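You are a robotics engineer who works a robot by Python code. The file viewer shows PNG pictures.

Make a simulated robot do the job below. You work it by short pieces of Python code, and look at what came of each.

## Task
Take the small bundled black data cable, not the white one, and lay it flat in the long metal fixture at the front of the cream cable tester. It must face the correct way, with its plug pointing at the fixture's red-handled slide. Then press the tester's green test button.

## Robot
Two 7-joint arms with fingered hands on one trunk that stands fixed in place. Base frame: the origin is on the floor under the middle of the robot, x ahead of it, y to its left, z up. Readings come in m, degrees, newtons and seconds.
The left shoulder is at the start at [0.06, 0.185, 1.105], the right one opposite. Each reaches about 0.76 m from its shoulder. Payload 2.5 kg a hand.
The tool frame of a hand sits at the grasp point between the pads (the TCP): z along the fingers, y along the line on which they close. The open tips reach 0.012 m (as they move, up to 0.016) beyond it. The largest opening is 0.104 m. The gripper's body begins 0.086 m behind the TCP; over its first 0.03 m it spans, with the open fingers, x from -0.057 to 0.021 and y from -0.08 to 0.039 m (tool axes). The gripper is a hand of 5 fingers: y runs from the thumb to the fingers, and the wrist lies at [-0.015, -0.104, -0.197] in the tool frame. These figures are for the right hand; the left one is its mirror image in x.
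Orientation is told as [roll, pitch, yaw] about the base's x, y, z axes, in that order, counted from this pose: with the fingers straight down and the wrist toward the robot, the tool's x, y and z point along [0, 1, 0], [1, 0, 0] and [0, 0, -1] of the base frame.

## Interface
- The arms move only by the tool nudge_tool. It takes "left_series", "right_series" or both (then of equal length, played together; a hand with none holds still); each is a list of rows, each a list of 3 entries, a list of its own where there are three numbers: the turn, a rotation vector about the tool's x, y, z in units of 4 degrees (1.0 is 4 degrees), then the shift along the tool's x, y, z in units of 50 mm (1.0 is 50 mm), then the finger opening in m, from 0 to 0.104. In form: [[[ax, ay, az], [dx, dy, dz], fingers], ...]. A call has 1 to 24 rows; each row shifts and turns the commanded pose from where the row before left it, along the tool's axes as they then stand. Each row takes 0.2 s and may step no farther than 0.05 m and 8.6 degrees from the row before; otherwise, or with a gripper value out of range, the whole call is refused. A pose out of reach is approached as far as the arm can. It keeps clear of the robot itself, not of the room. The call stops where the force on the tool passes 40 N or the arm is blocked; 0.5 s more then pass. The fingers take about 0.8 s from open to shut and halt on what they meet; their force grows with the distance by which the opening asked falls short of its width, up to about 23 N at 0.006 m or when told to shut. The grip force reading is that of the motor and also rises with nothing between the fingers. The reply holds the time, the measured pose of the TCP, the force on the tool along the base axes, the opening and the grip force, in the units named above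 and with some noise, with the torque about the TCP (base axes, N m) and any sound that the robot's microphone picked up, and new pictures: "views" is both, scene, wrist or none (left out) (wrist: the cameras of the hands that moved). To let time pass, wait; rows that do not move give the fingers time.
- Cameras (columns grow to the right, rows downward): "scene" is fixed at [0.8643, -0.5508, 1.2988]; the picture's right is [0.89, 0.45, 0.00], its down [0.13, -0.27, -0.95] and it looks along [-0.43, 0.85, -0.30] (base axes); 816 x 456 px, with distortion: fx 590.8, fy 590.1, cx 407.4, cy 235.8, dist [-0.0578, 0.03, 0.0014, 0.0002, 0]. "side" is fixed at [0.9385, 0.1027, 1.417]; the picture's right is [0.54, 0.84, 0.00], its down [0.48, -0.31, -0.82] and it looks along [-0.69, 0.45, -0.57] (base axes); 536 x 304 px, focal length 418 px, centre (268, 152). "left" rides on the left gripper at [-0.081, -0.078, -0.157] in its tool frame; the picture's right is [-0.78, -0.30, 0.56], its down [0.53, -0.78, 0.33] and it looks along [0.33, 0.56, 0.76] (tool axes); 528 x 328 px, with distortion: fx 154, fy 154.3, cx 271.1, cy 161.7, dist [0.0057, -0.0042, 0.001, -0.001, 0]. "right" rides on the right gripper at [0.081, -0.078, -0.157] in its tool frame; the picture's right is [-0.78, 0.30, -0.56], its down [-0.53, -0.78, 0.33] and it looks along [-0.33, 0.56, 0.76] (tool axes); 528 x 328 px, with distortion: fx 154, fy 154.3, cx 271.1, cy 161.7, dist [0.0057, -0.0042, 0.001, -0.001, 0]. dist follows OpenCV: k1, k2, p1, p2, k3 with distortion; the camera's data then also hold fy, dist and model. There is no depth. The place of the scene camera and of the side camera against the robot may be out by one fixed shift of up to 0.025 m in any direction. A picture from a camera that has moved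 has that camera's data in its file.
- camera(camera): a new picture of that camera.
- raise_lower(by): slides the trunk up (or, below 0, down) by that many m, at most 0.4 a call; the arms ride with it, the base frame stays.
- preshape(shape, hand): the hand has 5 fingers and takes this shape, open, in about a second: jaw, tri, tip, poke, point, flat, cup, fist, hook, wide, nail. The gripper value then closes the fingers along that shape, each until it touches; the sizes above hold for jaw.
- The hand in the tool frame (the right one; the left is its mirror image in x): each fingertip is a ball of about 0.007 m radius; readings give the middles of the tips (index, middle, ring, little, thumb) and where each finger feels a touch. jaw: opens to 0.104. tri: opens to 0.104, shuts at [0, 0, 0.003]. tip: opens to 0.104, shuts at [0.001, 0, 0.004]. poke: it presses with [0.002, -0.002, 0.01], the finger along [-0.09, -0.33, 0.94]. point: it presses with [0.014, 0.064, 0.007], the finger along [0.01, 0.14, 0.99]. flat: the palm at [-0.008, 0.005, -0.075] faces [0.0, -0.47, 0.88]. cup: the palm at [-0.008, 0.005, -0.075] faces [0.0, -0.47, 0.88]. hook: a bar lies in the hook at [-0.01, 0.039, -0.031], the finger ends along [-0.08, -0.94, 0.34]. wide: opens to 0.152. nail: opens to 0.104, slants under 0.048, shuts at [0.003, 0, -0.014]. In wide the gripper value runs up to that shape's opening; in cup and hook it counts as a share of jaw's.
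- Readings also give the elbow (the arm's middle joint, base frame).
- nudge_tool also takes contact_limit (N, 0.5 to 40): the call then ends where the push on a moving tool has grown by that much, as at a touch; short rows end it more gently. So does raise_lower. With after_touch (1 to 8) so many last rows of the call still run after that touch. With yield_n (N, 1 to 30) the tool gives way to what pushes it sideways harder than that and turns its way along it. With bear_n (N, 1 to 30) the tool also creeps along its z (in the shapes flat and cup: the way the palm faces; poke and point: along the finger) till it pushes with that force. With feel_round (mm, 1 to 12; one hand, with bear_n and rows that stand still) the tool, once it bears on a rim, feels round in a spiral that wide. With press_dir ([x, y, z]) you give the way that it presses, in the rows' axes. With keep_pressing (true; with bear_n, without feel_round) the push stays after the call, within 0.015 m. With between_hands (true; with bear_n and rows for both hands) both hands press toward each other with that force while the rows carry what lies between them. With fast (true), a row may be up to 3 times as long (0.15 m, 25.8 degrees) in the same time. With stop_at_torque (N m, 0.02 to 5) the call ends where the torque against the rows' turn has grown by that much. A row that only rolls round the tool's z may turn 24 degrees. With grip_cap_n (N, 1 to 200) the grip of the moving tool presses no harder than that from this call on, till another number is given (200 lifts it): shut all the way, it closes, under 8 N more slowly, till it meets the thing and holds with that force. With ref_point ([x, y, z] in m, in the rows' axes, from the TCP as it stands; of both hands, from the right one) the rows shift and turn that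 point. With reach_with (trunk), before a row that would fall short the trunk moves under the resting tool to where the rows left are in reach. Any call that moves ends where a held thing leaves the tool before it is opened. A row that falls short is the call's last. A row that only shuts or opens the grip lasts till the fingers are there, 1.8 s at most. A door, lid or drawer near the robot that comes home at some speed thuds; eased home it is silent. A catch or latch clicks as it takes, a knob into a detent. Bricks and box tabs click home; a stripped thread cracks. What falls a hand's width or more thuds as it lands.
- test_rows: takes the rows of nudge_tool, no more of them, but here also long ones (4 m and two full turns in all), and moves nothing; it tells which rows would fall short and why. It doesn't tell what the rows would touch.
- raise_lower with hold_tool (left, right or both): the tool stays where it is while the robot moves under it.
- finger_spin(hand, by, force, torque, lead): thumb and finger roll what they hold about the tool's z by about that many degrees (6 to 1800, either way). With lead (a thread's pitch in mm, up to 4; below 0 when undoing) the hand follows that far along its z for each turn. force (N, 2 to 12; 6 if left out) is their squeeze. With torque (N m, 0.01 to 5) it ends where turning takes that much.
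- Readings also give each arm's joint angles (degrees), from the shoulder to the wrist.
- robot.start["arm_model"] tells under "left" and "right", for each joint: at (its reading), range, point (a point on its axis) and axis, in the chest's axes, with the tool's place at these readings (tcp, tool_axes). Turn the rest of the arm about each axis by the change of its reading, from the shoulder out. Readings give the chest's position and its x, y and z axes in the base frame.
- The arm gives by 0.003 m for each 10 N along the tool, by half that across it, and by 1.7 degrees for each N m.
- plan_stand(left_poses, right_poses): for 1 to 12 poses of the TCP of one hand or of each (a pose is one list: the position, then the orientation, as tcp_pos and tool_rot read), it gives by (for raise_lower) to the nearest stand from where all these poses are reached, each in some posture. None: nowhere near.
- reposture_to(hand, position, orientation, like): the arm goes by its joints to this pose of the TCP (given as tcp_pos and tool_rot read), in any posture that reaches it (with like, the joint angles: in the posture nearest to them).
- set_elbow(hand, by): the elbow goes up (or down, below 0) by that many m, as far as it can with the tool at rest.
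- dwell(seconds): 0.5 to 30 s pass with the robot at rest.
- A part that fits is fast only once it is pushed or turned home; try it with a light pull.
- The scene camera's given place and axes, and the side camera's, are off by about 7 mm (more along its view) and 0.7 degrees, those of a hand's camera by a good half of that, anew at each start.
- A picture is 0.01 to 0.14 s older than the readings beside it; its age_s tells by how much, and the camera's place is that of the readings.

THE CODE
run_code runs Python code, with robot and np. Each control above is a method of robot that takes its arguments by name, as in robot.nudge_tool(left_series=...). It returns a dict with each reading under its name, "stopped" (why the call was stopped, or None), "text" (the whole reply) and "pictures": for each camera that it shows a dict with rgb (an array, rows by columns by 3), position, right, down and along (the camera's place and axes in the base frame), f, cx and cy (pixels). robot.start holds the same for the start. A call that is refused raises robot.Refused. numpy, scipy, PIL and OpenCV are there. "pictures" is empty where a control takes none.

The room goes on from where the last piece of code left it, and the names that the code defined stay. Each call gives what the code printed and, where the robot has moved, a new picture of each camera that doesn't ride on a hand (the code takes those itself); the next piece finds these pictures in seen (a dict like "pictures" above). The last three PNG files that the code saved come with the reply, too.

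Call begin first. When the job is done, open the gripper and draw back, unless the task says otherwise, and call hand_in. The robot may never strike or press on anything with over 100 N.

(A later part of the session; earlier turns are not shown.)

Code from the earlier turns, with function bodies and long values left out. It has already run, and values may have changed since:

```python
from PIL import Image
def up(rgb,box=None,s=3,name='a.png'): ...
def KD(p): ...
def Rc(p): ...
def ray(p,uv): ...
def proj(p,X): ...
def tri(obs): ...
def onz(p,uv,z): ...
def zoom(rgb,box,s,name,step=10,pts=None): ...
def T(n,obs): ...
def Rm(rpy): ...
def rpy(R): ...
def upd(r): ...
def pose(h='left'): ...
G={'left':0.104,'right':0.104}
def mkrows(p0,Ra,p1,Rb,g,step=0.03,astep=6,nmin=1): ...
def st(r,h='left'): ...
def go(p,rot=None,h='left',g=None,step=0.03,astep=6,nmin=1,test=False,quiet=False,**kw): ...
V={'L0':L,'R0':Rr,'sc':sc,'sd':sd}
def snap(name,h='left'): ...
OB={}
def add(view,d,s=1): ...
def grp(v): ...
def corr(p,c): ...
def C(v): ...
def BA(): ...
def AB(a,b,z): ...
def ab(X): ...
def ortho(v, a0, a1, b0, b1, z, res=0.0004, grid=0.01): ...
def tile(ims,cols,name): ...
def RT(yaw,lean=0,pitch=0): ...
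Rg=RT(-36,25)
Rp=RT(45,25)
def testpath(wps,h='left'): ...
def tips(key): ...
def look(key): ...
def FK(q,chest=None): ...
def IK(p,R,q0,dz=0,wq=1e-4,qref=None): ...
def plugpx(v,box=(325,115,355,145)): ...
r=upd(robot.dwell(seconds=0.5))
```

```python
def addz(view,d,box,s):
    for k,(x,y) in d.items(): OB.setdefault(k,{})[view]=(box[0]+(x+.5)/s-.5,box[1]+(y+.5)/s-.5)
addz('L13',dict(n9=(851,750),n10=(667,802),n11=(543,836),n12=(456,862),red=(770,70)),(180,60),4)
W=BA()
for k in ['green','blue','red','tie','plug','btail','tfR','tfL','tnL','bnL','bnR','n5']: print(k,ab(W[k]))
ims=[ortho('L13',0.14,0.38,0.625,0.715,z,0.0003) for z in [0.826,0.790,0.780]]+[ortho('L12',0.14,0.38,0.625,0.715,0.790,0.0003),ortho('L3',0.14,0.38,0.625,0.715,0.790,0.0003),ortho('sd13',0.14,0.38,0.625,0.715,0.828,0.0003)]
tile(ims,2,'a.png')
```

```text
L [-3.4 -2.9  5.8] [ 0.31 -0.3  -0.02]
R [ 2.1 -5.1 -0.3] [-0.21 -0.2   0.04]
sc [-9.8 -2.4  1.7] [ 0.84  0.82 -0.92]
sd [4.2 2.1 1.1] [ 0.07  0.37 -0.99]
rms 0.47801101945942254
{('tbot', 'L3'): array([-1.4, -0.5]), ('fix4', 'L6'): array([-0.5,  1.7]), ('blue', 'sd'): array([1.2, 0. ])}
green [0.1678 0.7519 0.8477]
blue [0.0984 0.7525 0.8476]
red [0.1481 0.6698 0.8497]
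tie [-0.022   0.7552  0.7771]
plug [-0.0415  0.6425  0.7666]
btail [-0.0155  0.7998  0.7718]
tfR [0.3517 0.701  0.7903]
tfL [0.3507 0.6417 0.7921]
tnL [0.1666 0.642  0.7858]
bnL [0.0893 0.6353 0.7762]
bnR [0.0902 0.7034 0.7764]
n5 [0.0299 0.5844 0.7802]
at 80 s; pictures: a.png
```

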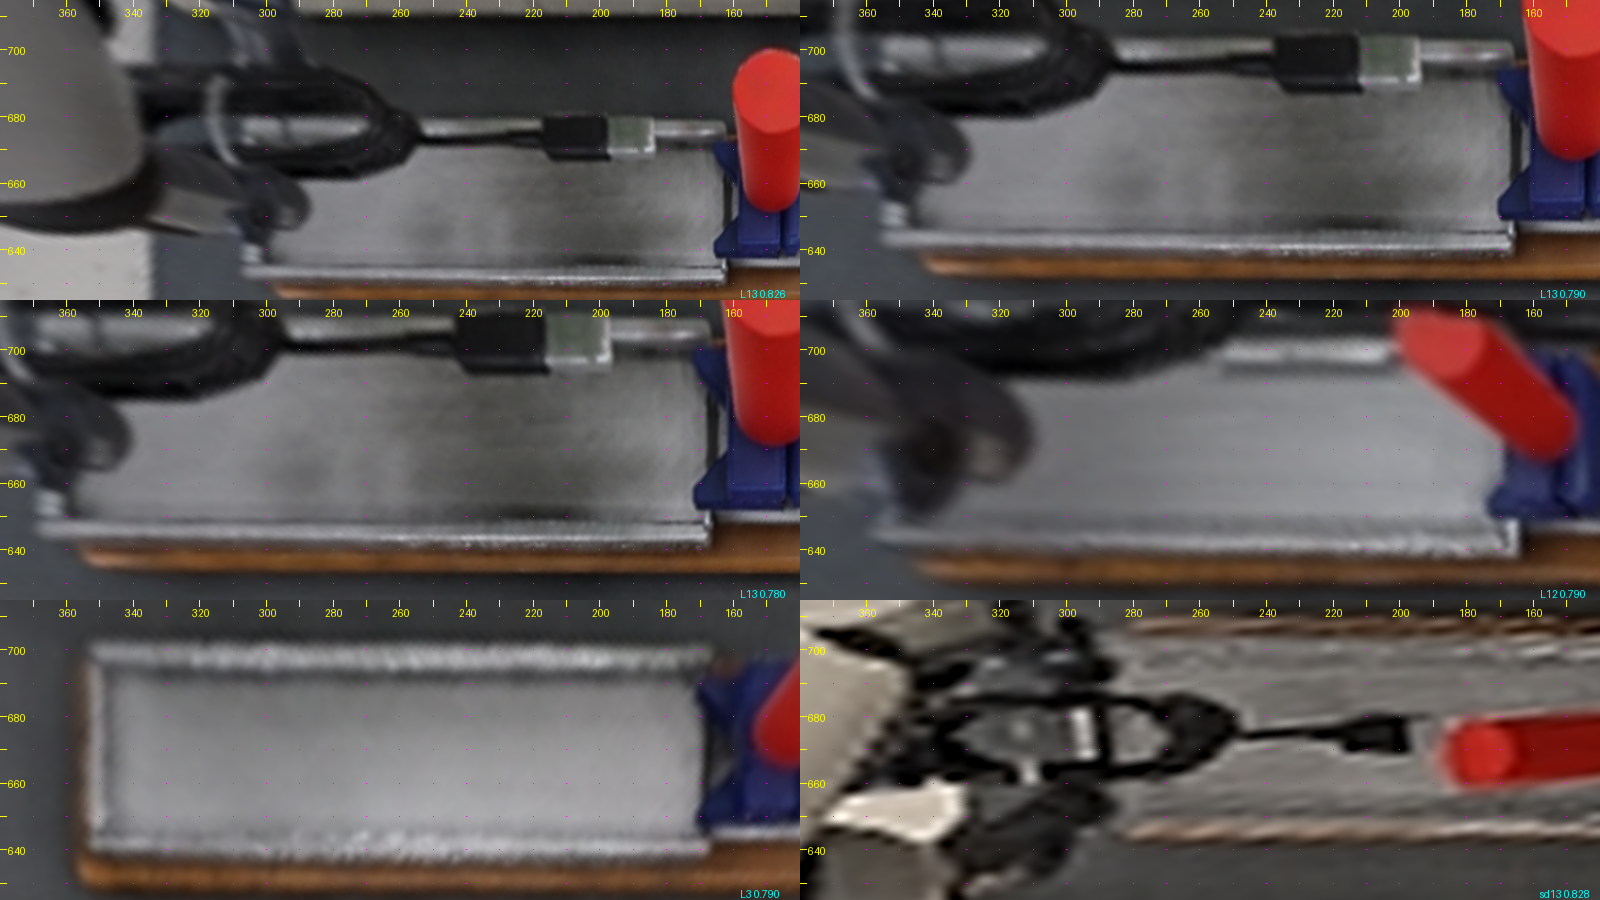

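```python
r=go(AB(0.2845,0.670,0.812),Rp,step=0.005,contact_limit=3); print(ab(pose()[0]))
r=upd(robot.dwell(seconds=0.5)); print(ab(pose()[0]))
if not r['stopped']:
    r=go(AB(0.2845,0.670,0.790),Rp,step=0.001,contact_limit=2.2); print(ab(pose()[0])); print(r['text'][:700])
look('14'); up(V['L14']['rgb'],(180,60,460,300),4,'a.png'); up(V['sd14']['rgb'],(270,110,370,220),9,'b.png'); up(V['sc14']['rgb'],(390,210,490,310),9,'c.png')
```

```text
t 81.8 stop None pos [0.2737, 0.6742, 0.8128] rot [24.8, -0.4, 44.9] F [-0.2, 0.0, -0.1] w 0.0279 gf 11.8 elb [0.0264, 0.4501, 1.0933] J [46.1, 105.3, -70.8, 86.3, 55.3, -49.5, 43.2]
[0.2832 0.6703 0.8128]
[0.283  0.6702 0.8126]
t 85.5 stop stopped in row 13 (left hand): the force on the tool changed by as much as was asked; the commanded pose now lies on the row's line, as far along as the tool got pos [0.273, 0.6747, 0.8023] rot [24.8, -0.4, 44.9] F [0.1, 0.5, 0.6] w 0.0283 gf 12.1 elb [0.0303, 0.4506, 1.0877] J [45.5, 104.4, -72.0, 85.7, 54.2, -48.3, 44.8]
[0.284  0.6701 0.8023]
clock: 85.5
left_tcp_pos: [0.273, 0.6747, 0.8023]
left_tool_rot: [24.8, -0.4, 44.9]
left_force: [0.1, 0.5, 0.6]
left_ft_torque: [-0.02, -0.02, -0.02]
left_gripper_width: 0.0283
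left_grasp_force: 12.1
left_shape: tip
left_fingertips: [[0.0004, 0.0213, 0.0045], [0.0092, -0.003, -0.059], [0.0252, -0.0041, -0.0649], [0.0362, -0.0065, -0.0712], [0.0014, -0.0195, 0.0032]]
left_touch: [[-0.0004, 0.0179, 0.0044], -, -, -, [0.001, -0.0152, 0.0026]]
left_joint angles: [45.5, 104.4, -72.0, 85.7, 54.2, -48.3, 44.8]
left_elbow: [0.0303, 0.4506, 1.0877]
right_tcp_pos: [0.4391, 0.0555, 0.9798]
right_tool_rot: [0.0, -0.1, 0.1]
right_force: [-0.4, -0.3, 0.2]
right_ft_torque: [-0.01, 0.02, 0.0]
right_gripper_
at 85 s; pictures: scene, side, a.png, b.png, c.png
```

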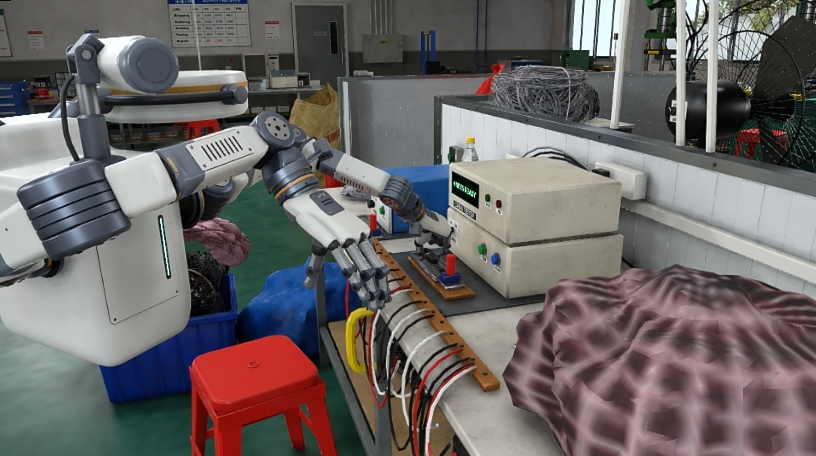

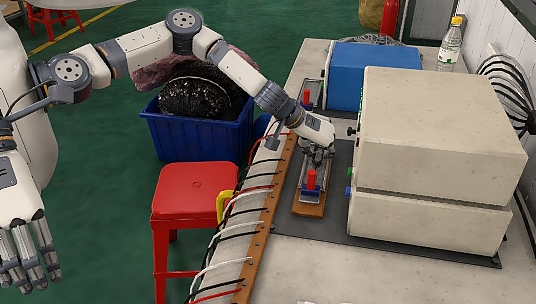

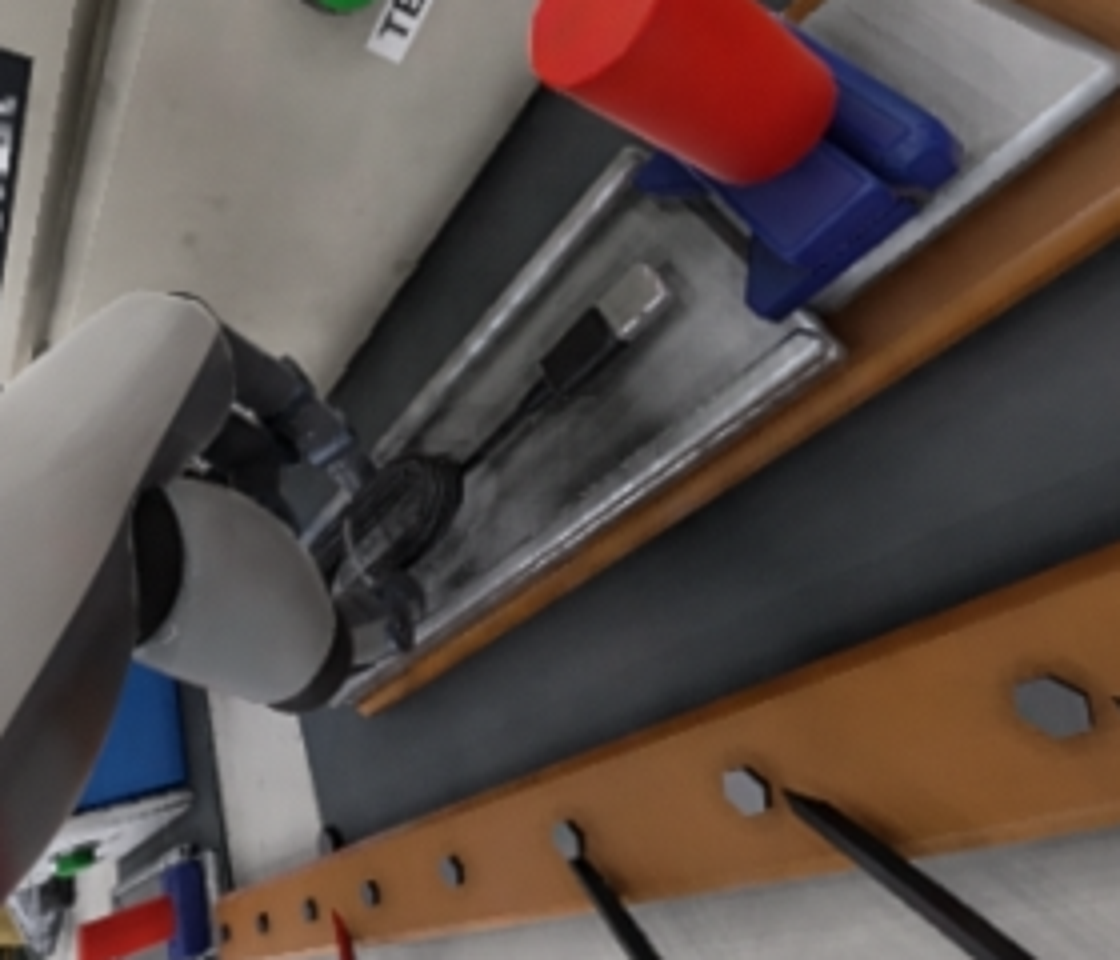

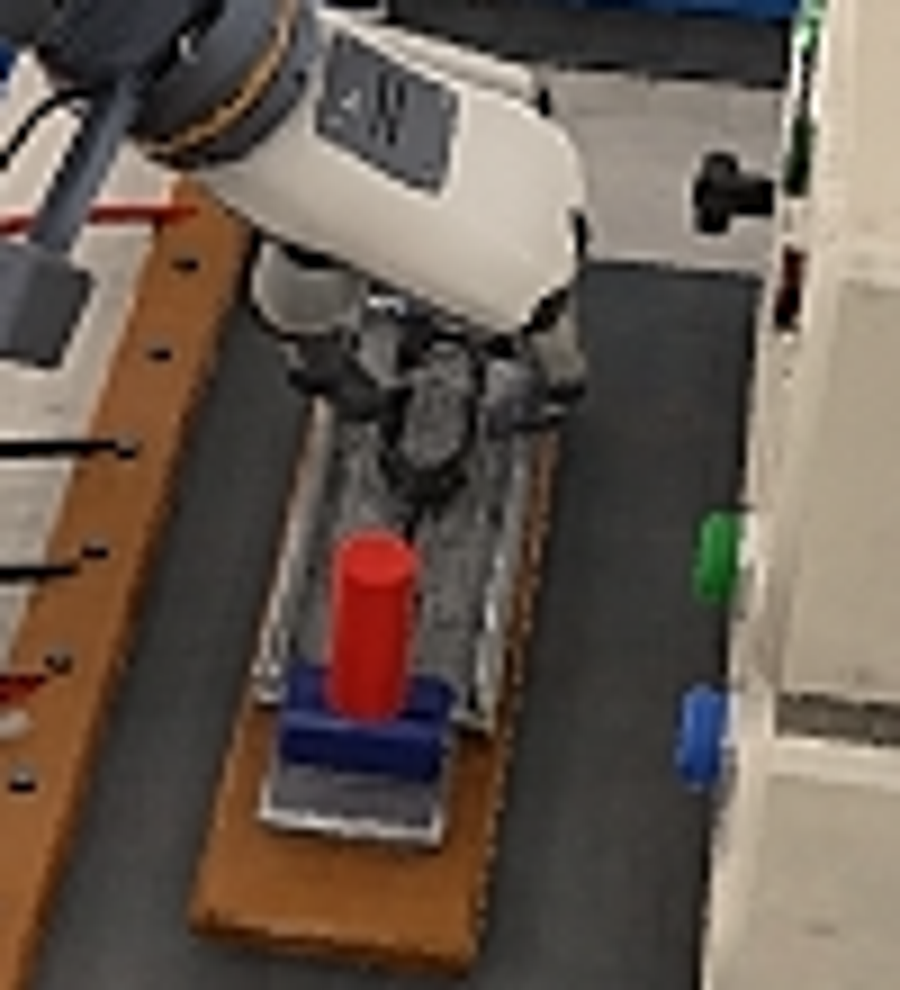

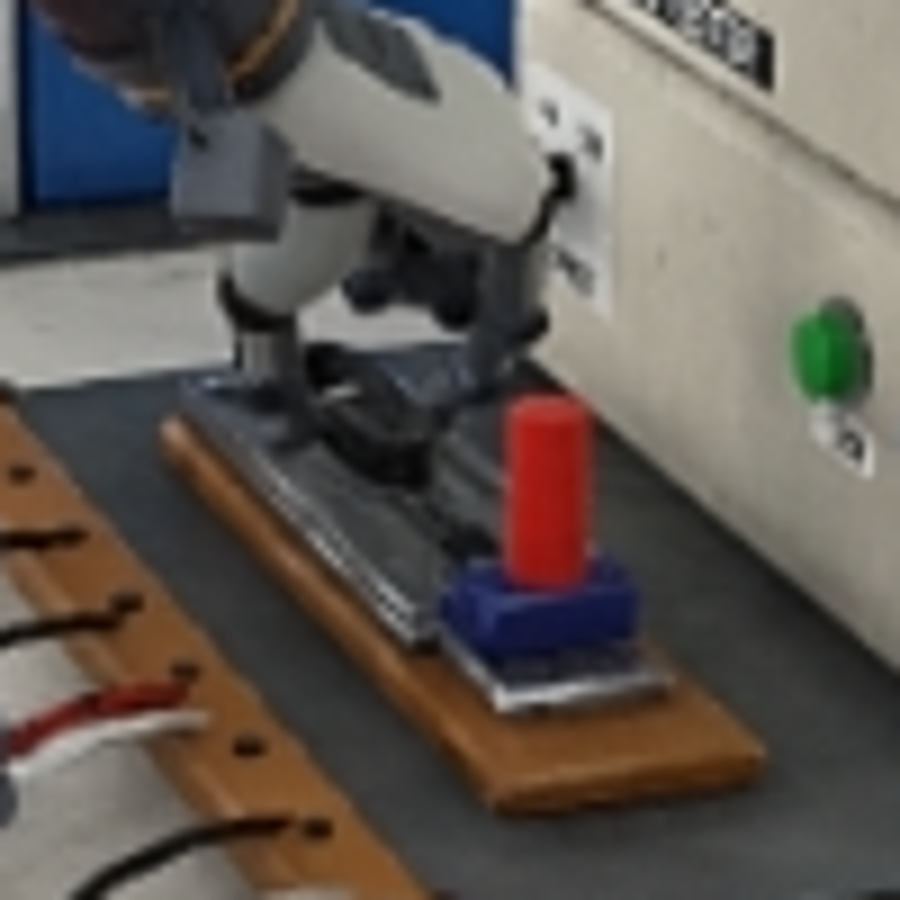

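```python
p,R=pose()
dn=(R.T@np.array([0,0,-1.])).tolist()
r=upd(robot.nudge_tool(left_series=[[[0,0,0],[0,0,0],0.0]]*6,bear_n=2,press_dir=dn))
print(r['text'][:800]); print(ab(pose()[0]))
look('15'); up(V['L15']['rgb'],(230,100,370,250),7,'a.png')
tile([ortho('L15',0.14,0.38,0.625,0.715,0.7915,0.0003),ortho('sd15',0.14,0.38,0.625,0.715,0.7915,0.0003)],1,'b.png')
```

```text
clock: 86.8
left_tcp_pos: [0.2728, 0.6746, 0.8023]
left_tool_rot: [25.1, 0.2, 45.0]
left_force: [1.6, 1.2, 2.0]
left_mean force: [0.74, 0.56, 1.62]
left_ft_torque: [0.01, -0.01, -0.05]
left_gripper_width: 0.0282
left_grasp_force: 11.4
left_shape: tip
left_fingertips: [[0.0004, 0.0213, 0.0045], [0.0092, -0.003, -0.059], [0.0252, -0.0041, -0.0649], [0.0362, -0.0065, -0.0712], [0.0014, -0.0195, 0.0032]]
left_touch: [[0.0002, 0.0177, 0.0038], -, -, -, [0.0002, -0.0172, 0.004]]
left_joint angles: [45.5, 104.2, -71.8, 85.4, 54.6, -48.6, 44.1]
left_elbow: [0.0303, 0.4506, 1.0877]
right_tcp_pos: [0.4391, 0.0554, 0.9798]
right_tool_rot: [0.0, -0.1, 0.1]
right_force: [-0.9, -0.1, 0.5]
right_mean force: [0.1, -0.11, 0.07]
right_ft_torque: [0.02, -0.02, -0.02]
right_gripper_width: 0.104
right_grasp_fo
[0.2841 0.6699 0.8023]
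at 87 s; pictures: scene, side, a.png, b.png
```

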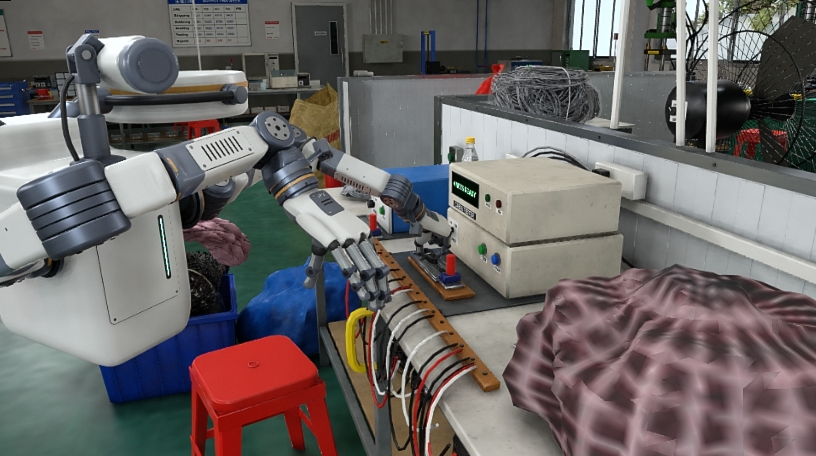

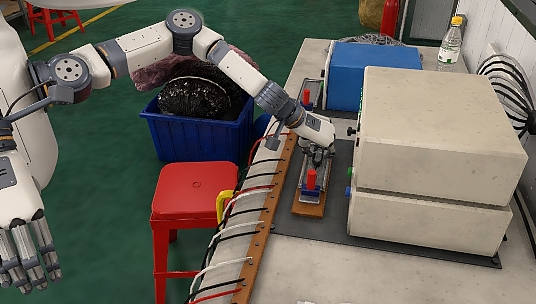

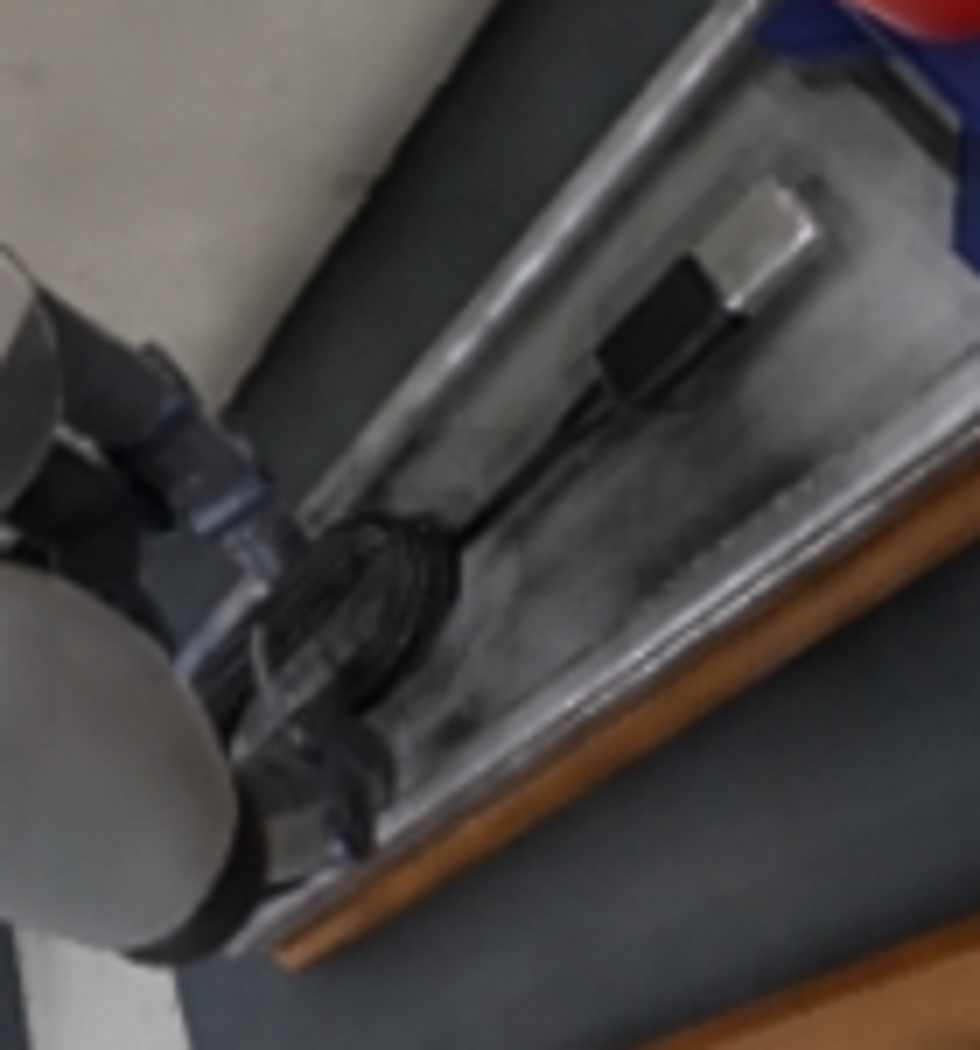

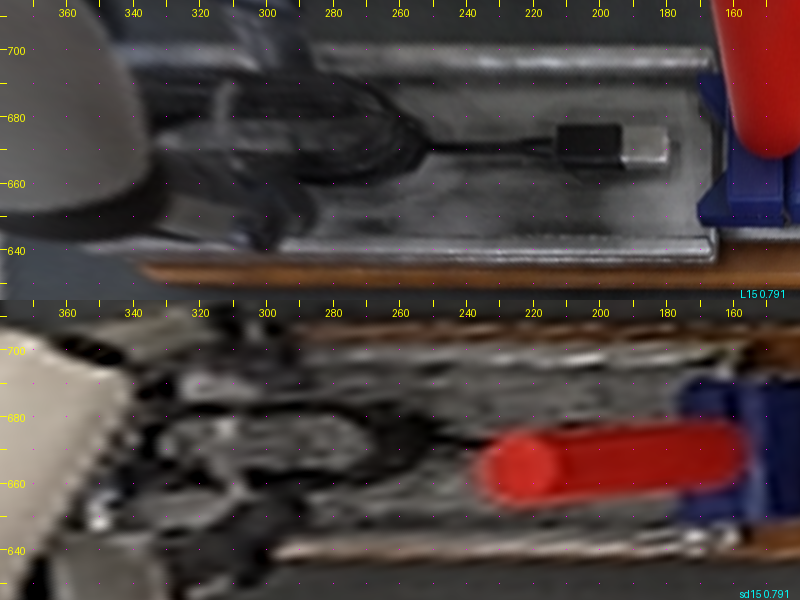

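```python
r=go(AB(0.284,0.672,0.803),Rp,nmin=2); print(ab(pose()[0]))
r=upd(robot.nudge_tool(left_series=[[[0,0,0],[0,0,0],0.0]]*10,bear_n=2,press_dir=dn))
print(r['text'][:560]); print(ab(pose()[0]))
```

```text
t 87.6 stop None pos [0.2736, 0.6741, 0.8019] rot [24.9, -0.1, 44.9] F [-1.0, 0.1, 1.7] w 0.0282 gf 11.8 elb [0.0303, 0.4506, 1.0877] J [45.5, 104.2, -71.8, 85.4, 54.4, -48.3, 44.4]
[0.2832 0.6701 0.8019]
clock: 89.8
left_tcp_pos: [0.2738, 0.6741, 0.8019]
left_tool_rot: [24.9, -0.4, 44.8]
left_force: [0.1, -1.4, 1.9]
left_mean force: [-0.55, -0.04, 1.76]
left_ft_torque: [-0.02, -0.04, -0.02]
left_gripper_width: 0.0282
left_grasp_force: 12.0
left_shape: tip
left_fingertips: [[0.0, 0.0211, 0.0025], [0.0092, -0.003, -0.059], [0.0252, -0.0041, -0.0649], [0.0362, -0.0065, -0.0712], [0.0, -0.0212, 0.0029]]
left_touch: [[-0.0005, 0.0177, 0.0041], -, -, -, [0.0003, -0.016, 0.0029]]
left_joint angles: [45.5, 104.3, -71.9, 85.4, 54.4, -48.1, 44.5]
left_elbow: [0.03
[0.2831 0.6703 0.8019]
at 90 s; pictures: scene, side
```

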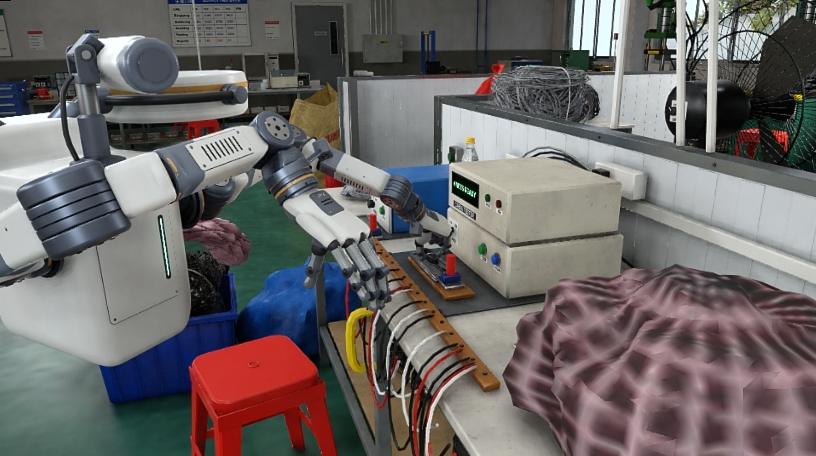

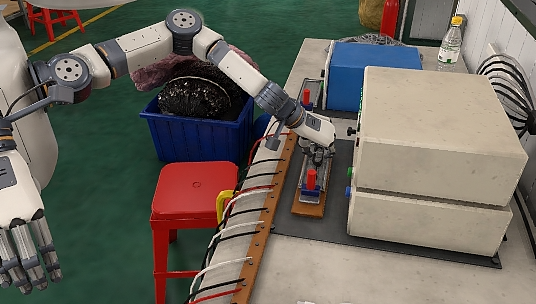

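```python
r=go(AB(0.284,0.6703,0.8035),Rp,nmin=2); print(ab(pose()[0]))
r=upd(robot.nudge_tool(left_series=[[[0,0,0],[0,0,0],0.0]]*3,grip_cap_n=3)); st(r)
r=upd(robot.nudge_tool(left_series=[[[0,0,0],[0,0,0],0.033]]*2+[[[0,0,0],[0,0,0],0.037]]*2)); G['left']=0.037
print(r['text'][:600]); print([l for l in r['text'].split('\n') if 'sound' in l or 'hear' in l])
look('16'); up(V['L16']['rgb'],(230,100,370,250),7,'a.png')
```

```text
t 90.3 stop None pos [0.2737, 0.6752, 0.8026] rot [24.9, 0.1, 44.9] F [-0.1, 0.4, -0.1] w 0.0282 gf 11.6 elb [0.0303, 0.4506, 1.0877] J [45.5, 104.2, -71.5, 84.9, 55.3, -48.5, 43.2]
[0.2839 0.671  0.8026]
t 91.4 stop None pos [0.2731, 0.6757, 0.8038] rot [24.9, 0.0, 44.9] F [-1.0, 0.0, 0.9] w 0.0272 gf 3.8 elb [0.0303, 0.4506, 1.0877] J [45.5, 104.2, -71.5, 84.9, 55.2, -48.6, 43.3]
clock: 93.3
left_tcp_pos: [0.2723, 0.6743, 0.8053]
left_tool_rot: [25.2, 0.2, 45.0]
left_force: [-3.5, -2.4, 2.9]
left_mean force: [-1.46, -0.79, 2.25]
left_ft_torque: [0.04, -0.02, 0.05]
left_gripper_width: 0.0371
left_grasp_force: 0.1
left_shape: tip
left_fingertips: [[-0.0014, 0.0225, 0.004], [0.0093, -0.003, -0.0562], [0.0244, -0.0047, -0.0634], [0.0358, -0.0077, -0.0682], [0.0013, -0.0268, 0.003]]
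left_touch: [[-0.0041, 0.0251, 0.0117], -, -, -, -]
left_joint angles: [45.5, 104.4, -71.4, 85.1, 55.3, -48.8, 43.3]
left_elbow: [0.0303, 0.4506, 1.0877]
right_tcp_pos: [0.4388, 0.0551, 0.98]
ri
[]
at 93 s; pictures: scene, side, a.png
```

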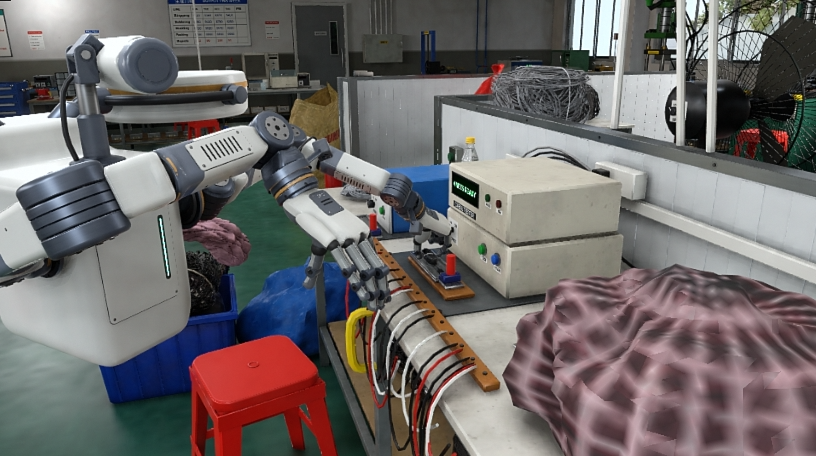

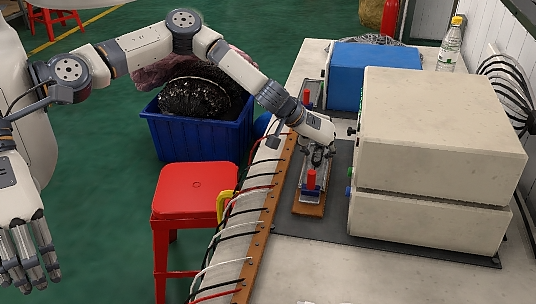

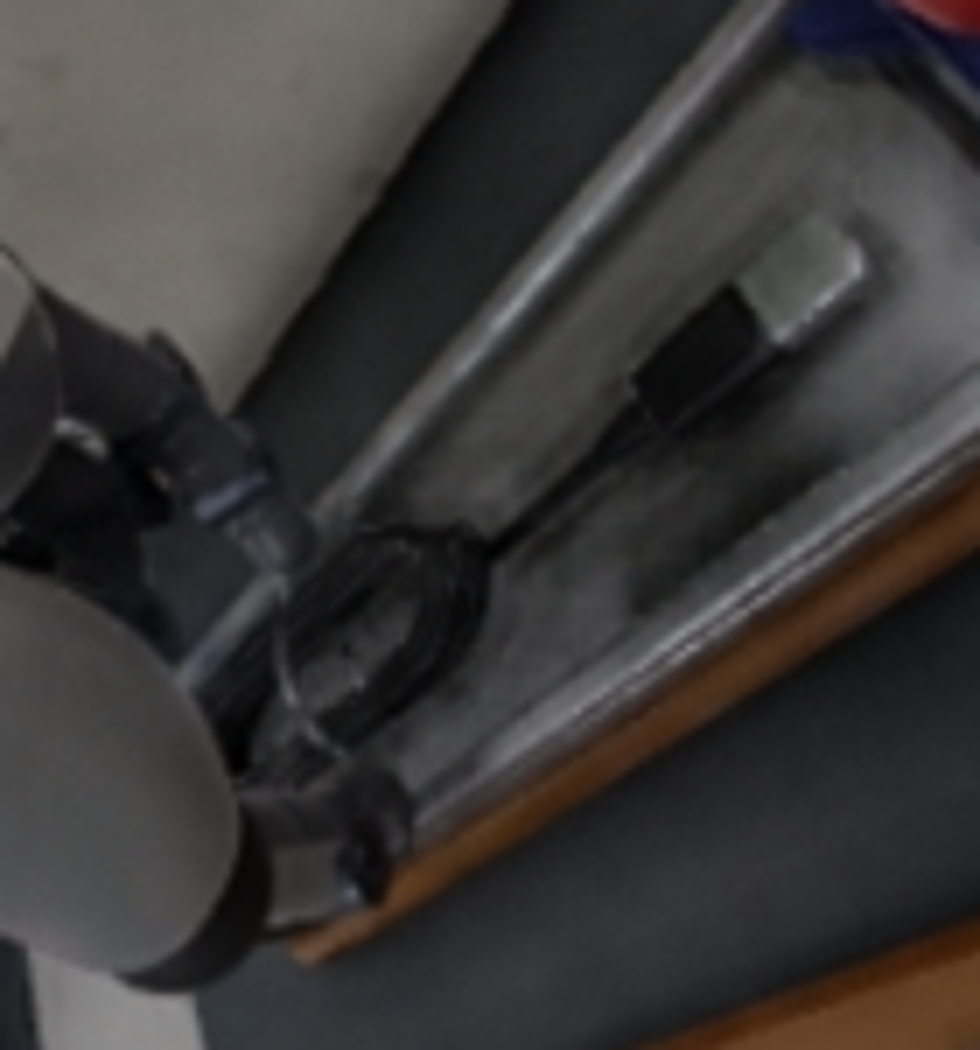

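```python
r=go(AB(0.284,0.669,0.83),Rp,step=0.005)
r=go(AB(0.29,0.66,0.88),Rp,step=0.015); upd(robot.dwell(seconds=0.5)); look('17')
r=go(AB(0.35,0.62,0.92),RT(42,0),step=0.02,astep=4); upd(robot.dwell(seconds=0.5)); look('18')
up(V['L18']['rgb'],(220,40,480,240),5,'a.png'); up(V['sc18']['rgb'],(395,230,495,310),10,'b.png')
tile([ortho(v,0.14,0.38,0.625,0.715,0.790,0.0003) for v in ['L17','L18','sd18','L3']],2,'c.png')
```

```text
t 94.7 stop None pos [0.2738, 0.6751, 0.8276] rot [24.9, 0.3, 44.8] F [-0.2, -0.1, 0.2] w 0.038 gf 0.0 elb [0.0245, 0.452, 1.0983] J [46.4, 106.1, -68.2, 86.0, 57.9, -51.5, 39.3]
t 95.9 stop None pos [0.2598, 0.6717, 0.8803] rot [24.8, -0.3, 45.4] F [0.4, 0.0, -0.1] w 0.038 gf 0.1 elb [0.003, 0.4397, 1.1142] J [48.0, 112.1, -62.8, 89.8, 62.9, -56.7, 33.9]
t 98.6 stop None pos [0.1909, 0.6852, 0.9207] rot [-0.1, -0.1, 42.0] F [0.2, 0.2, 0.9] w 0.038 gf 0.0 elb [-0.0567, 0.4241, 1.0945] J [72.4, 121.8, -73.0, 72.9, 102.2, -57.6, -6.3]
at 99 s; pictures: scene, side, a.png, b.png, c.png
```

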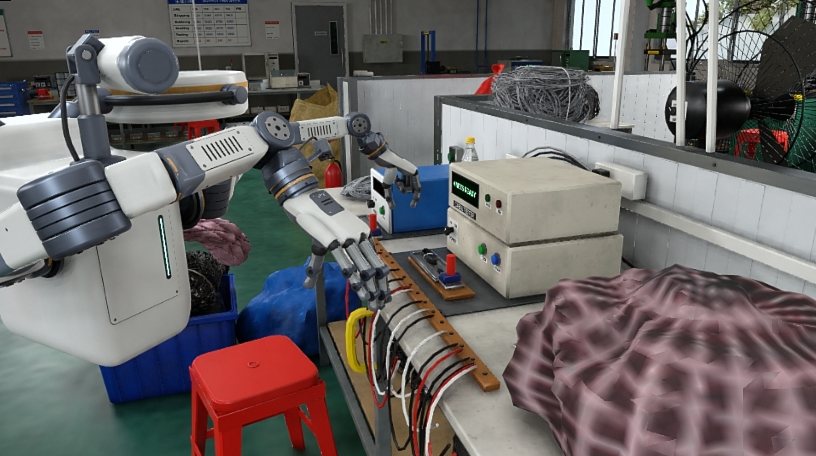

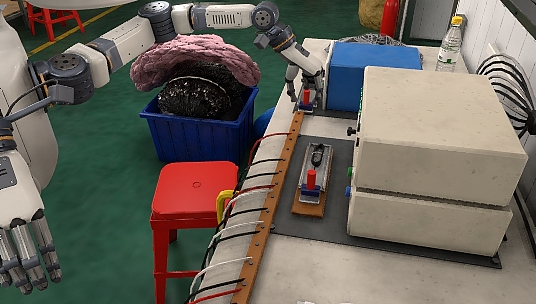

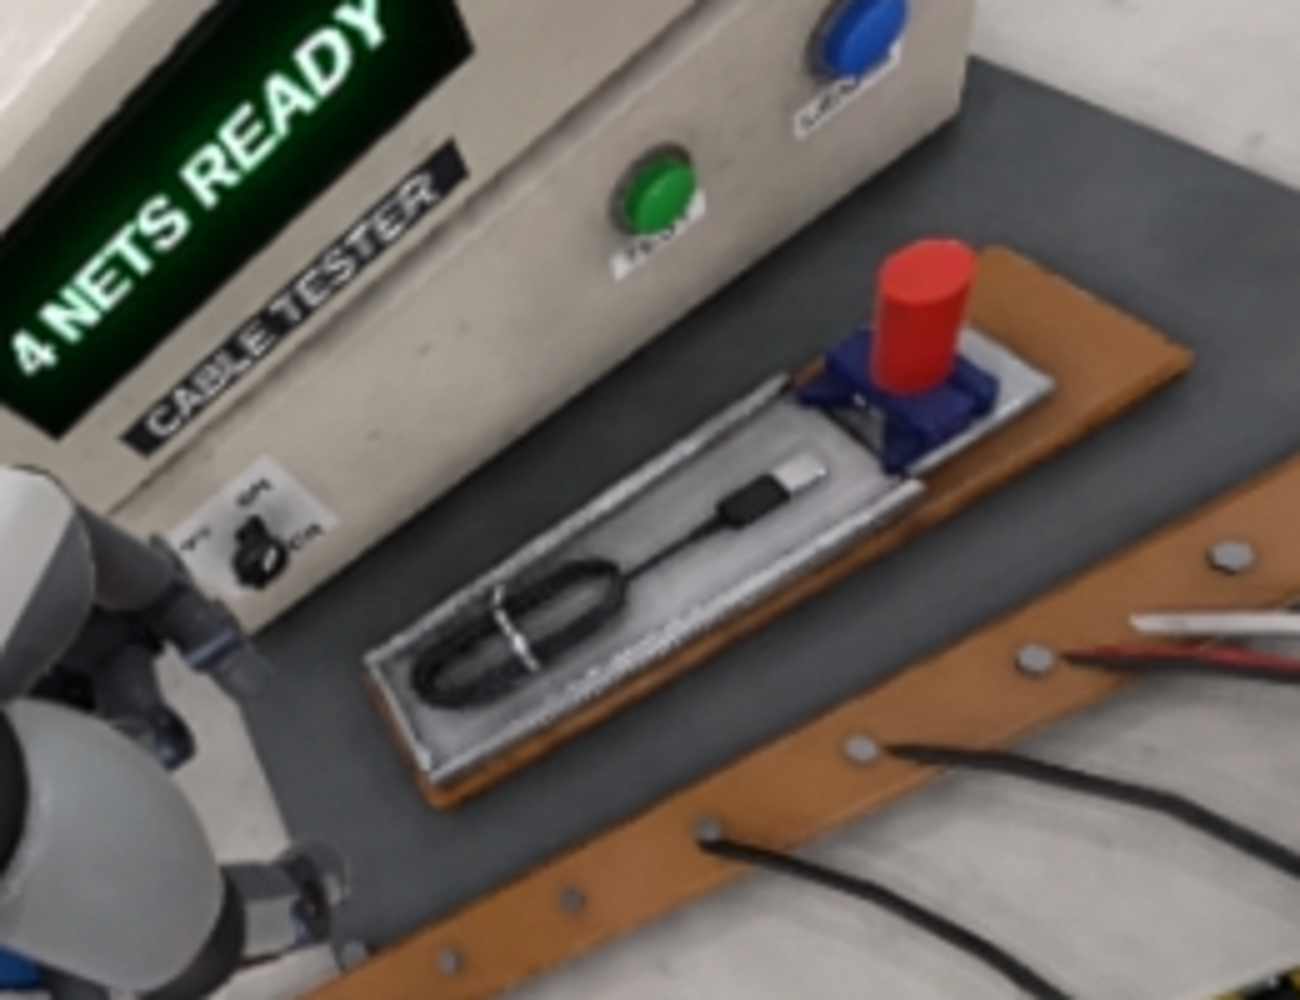

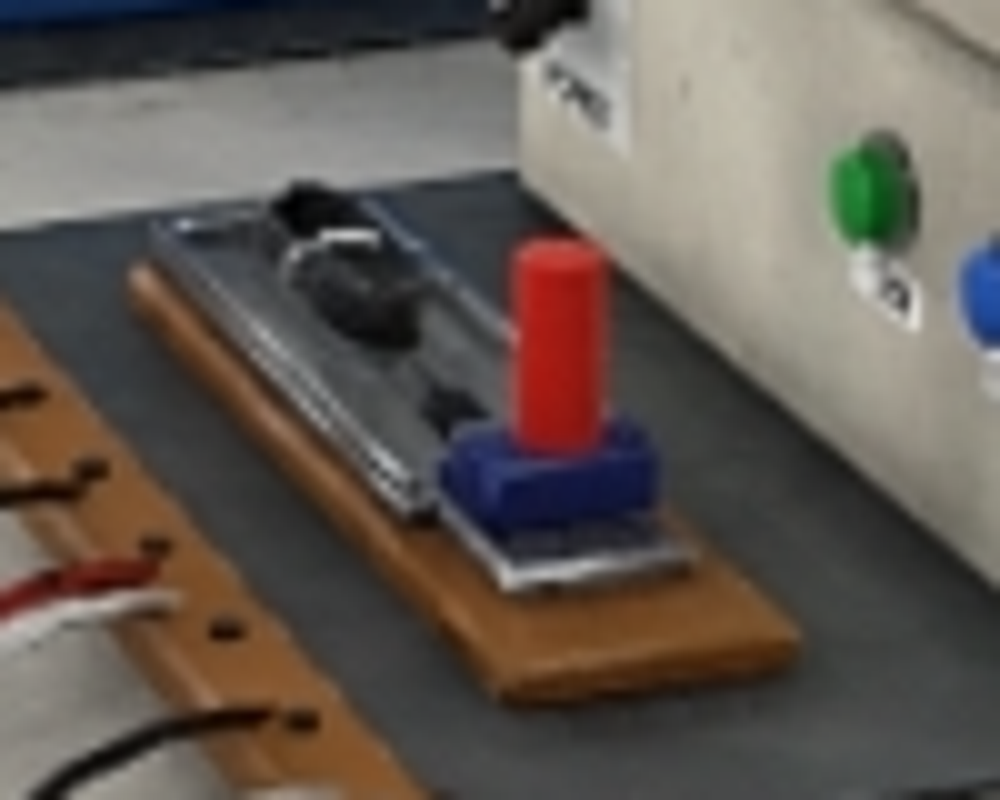

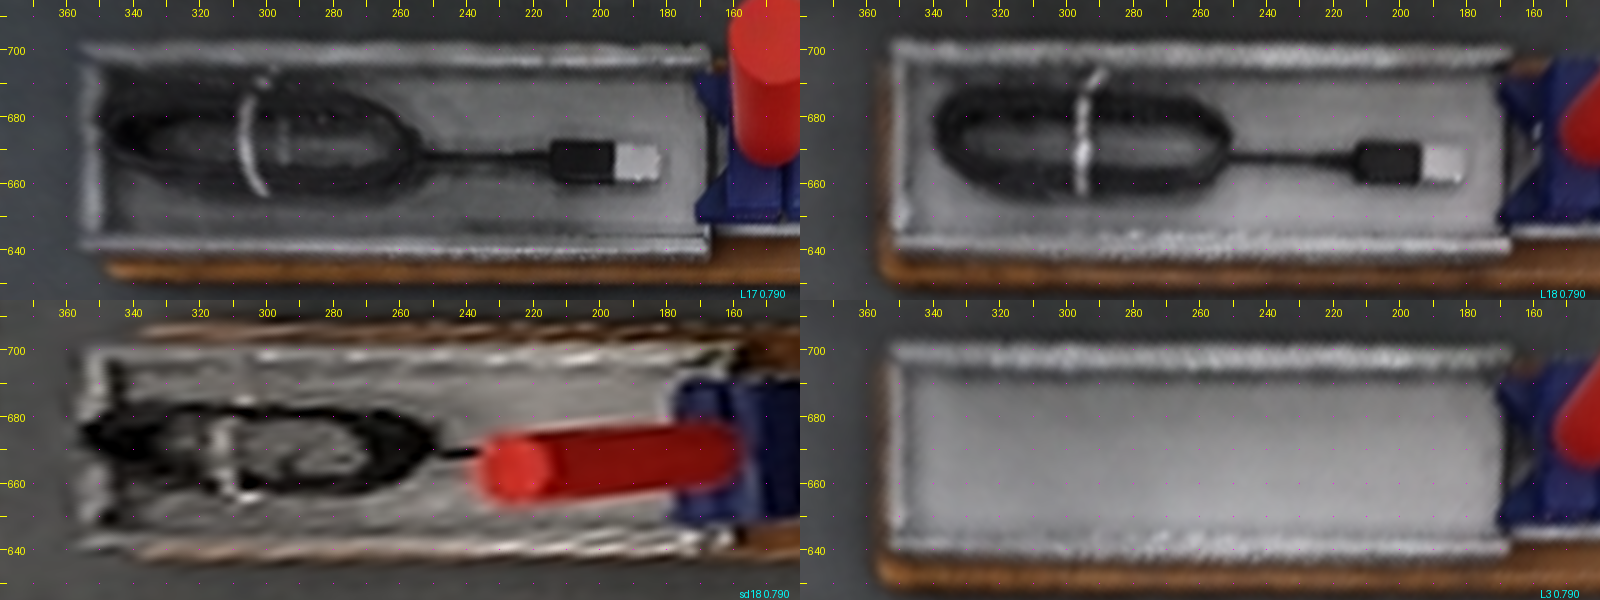

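```python
r=go(AB(0.12,0.57,0.95),RT(45,0),step=0.025)
r=upd(robot.preshape(shape='point',hand='left')); print(r['text'][:500])
look('19')
up(V['sc19']['rgb'],(340,110,490,260),6,'a.png'); up(V['sd19']['rgb'],(170,20,330,170),6,'b.png'); up(V['L19']['rgb'],None,2,'c.png')
```

```text
t 101.0 stop stopped in row 8 (left hand): the arm was blocked (arm near the robot's body); the commanded pose is now the measured one pos [0.2679, 0.5711, 0.9375] rot [-0.2, -0.3, 43.7] F [0.7, -1.0, -0.2] w 0.038 gf 0.1 elb [-0.06, 0.4161, 1.1133] J [66.0, 124.7, -62.7, 104.4, 86.5, -60.6, 31.4]
clock: 102.6
left_tcp_pos: [0.2675, 0.5714, 0.9375]
left_tool_rot: [-0.2, -0.3, 43.7]
left_force: [-0.7, 0.3, -0.6]
left_ft_torque: [0.04, 0.01, 0.01]
left_gripper_width: 0.0005
left_grasp_force: 0.1
left_shape: point
left_fingertips: [[-0.015, 0.0657, -0.0008], [0.0106, -0.008, -0.0515], [0.0242, -0.0101, -0.0592], [0.0377, -0.0105, -0.0606], [-0.0191, 0.0342, -0.0277]]
left_joint angles: [66.0, 124.7, -62.7, 104.4, 86.5, -60.6, 31.4]
left_elbow: [-0.06, 0.4161, 1.1133]
right_tcp_pos: [0.439, 0
at 103 s; pictures: scene, side, a.png, b.png, c.png
```

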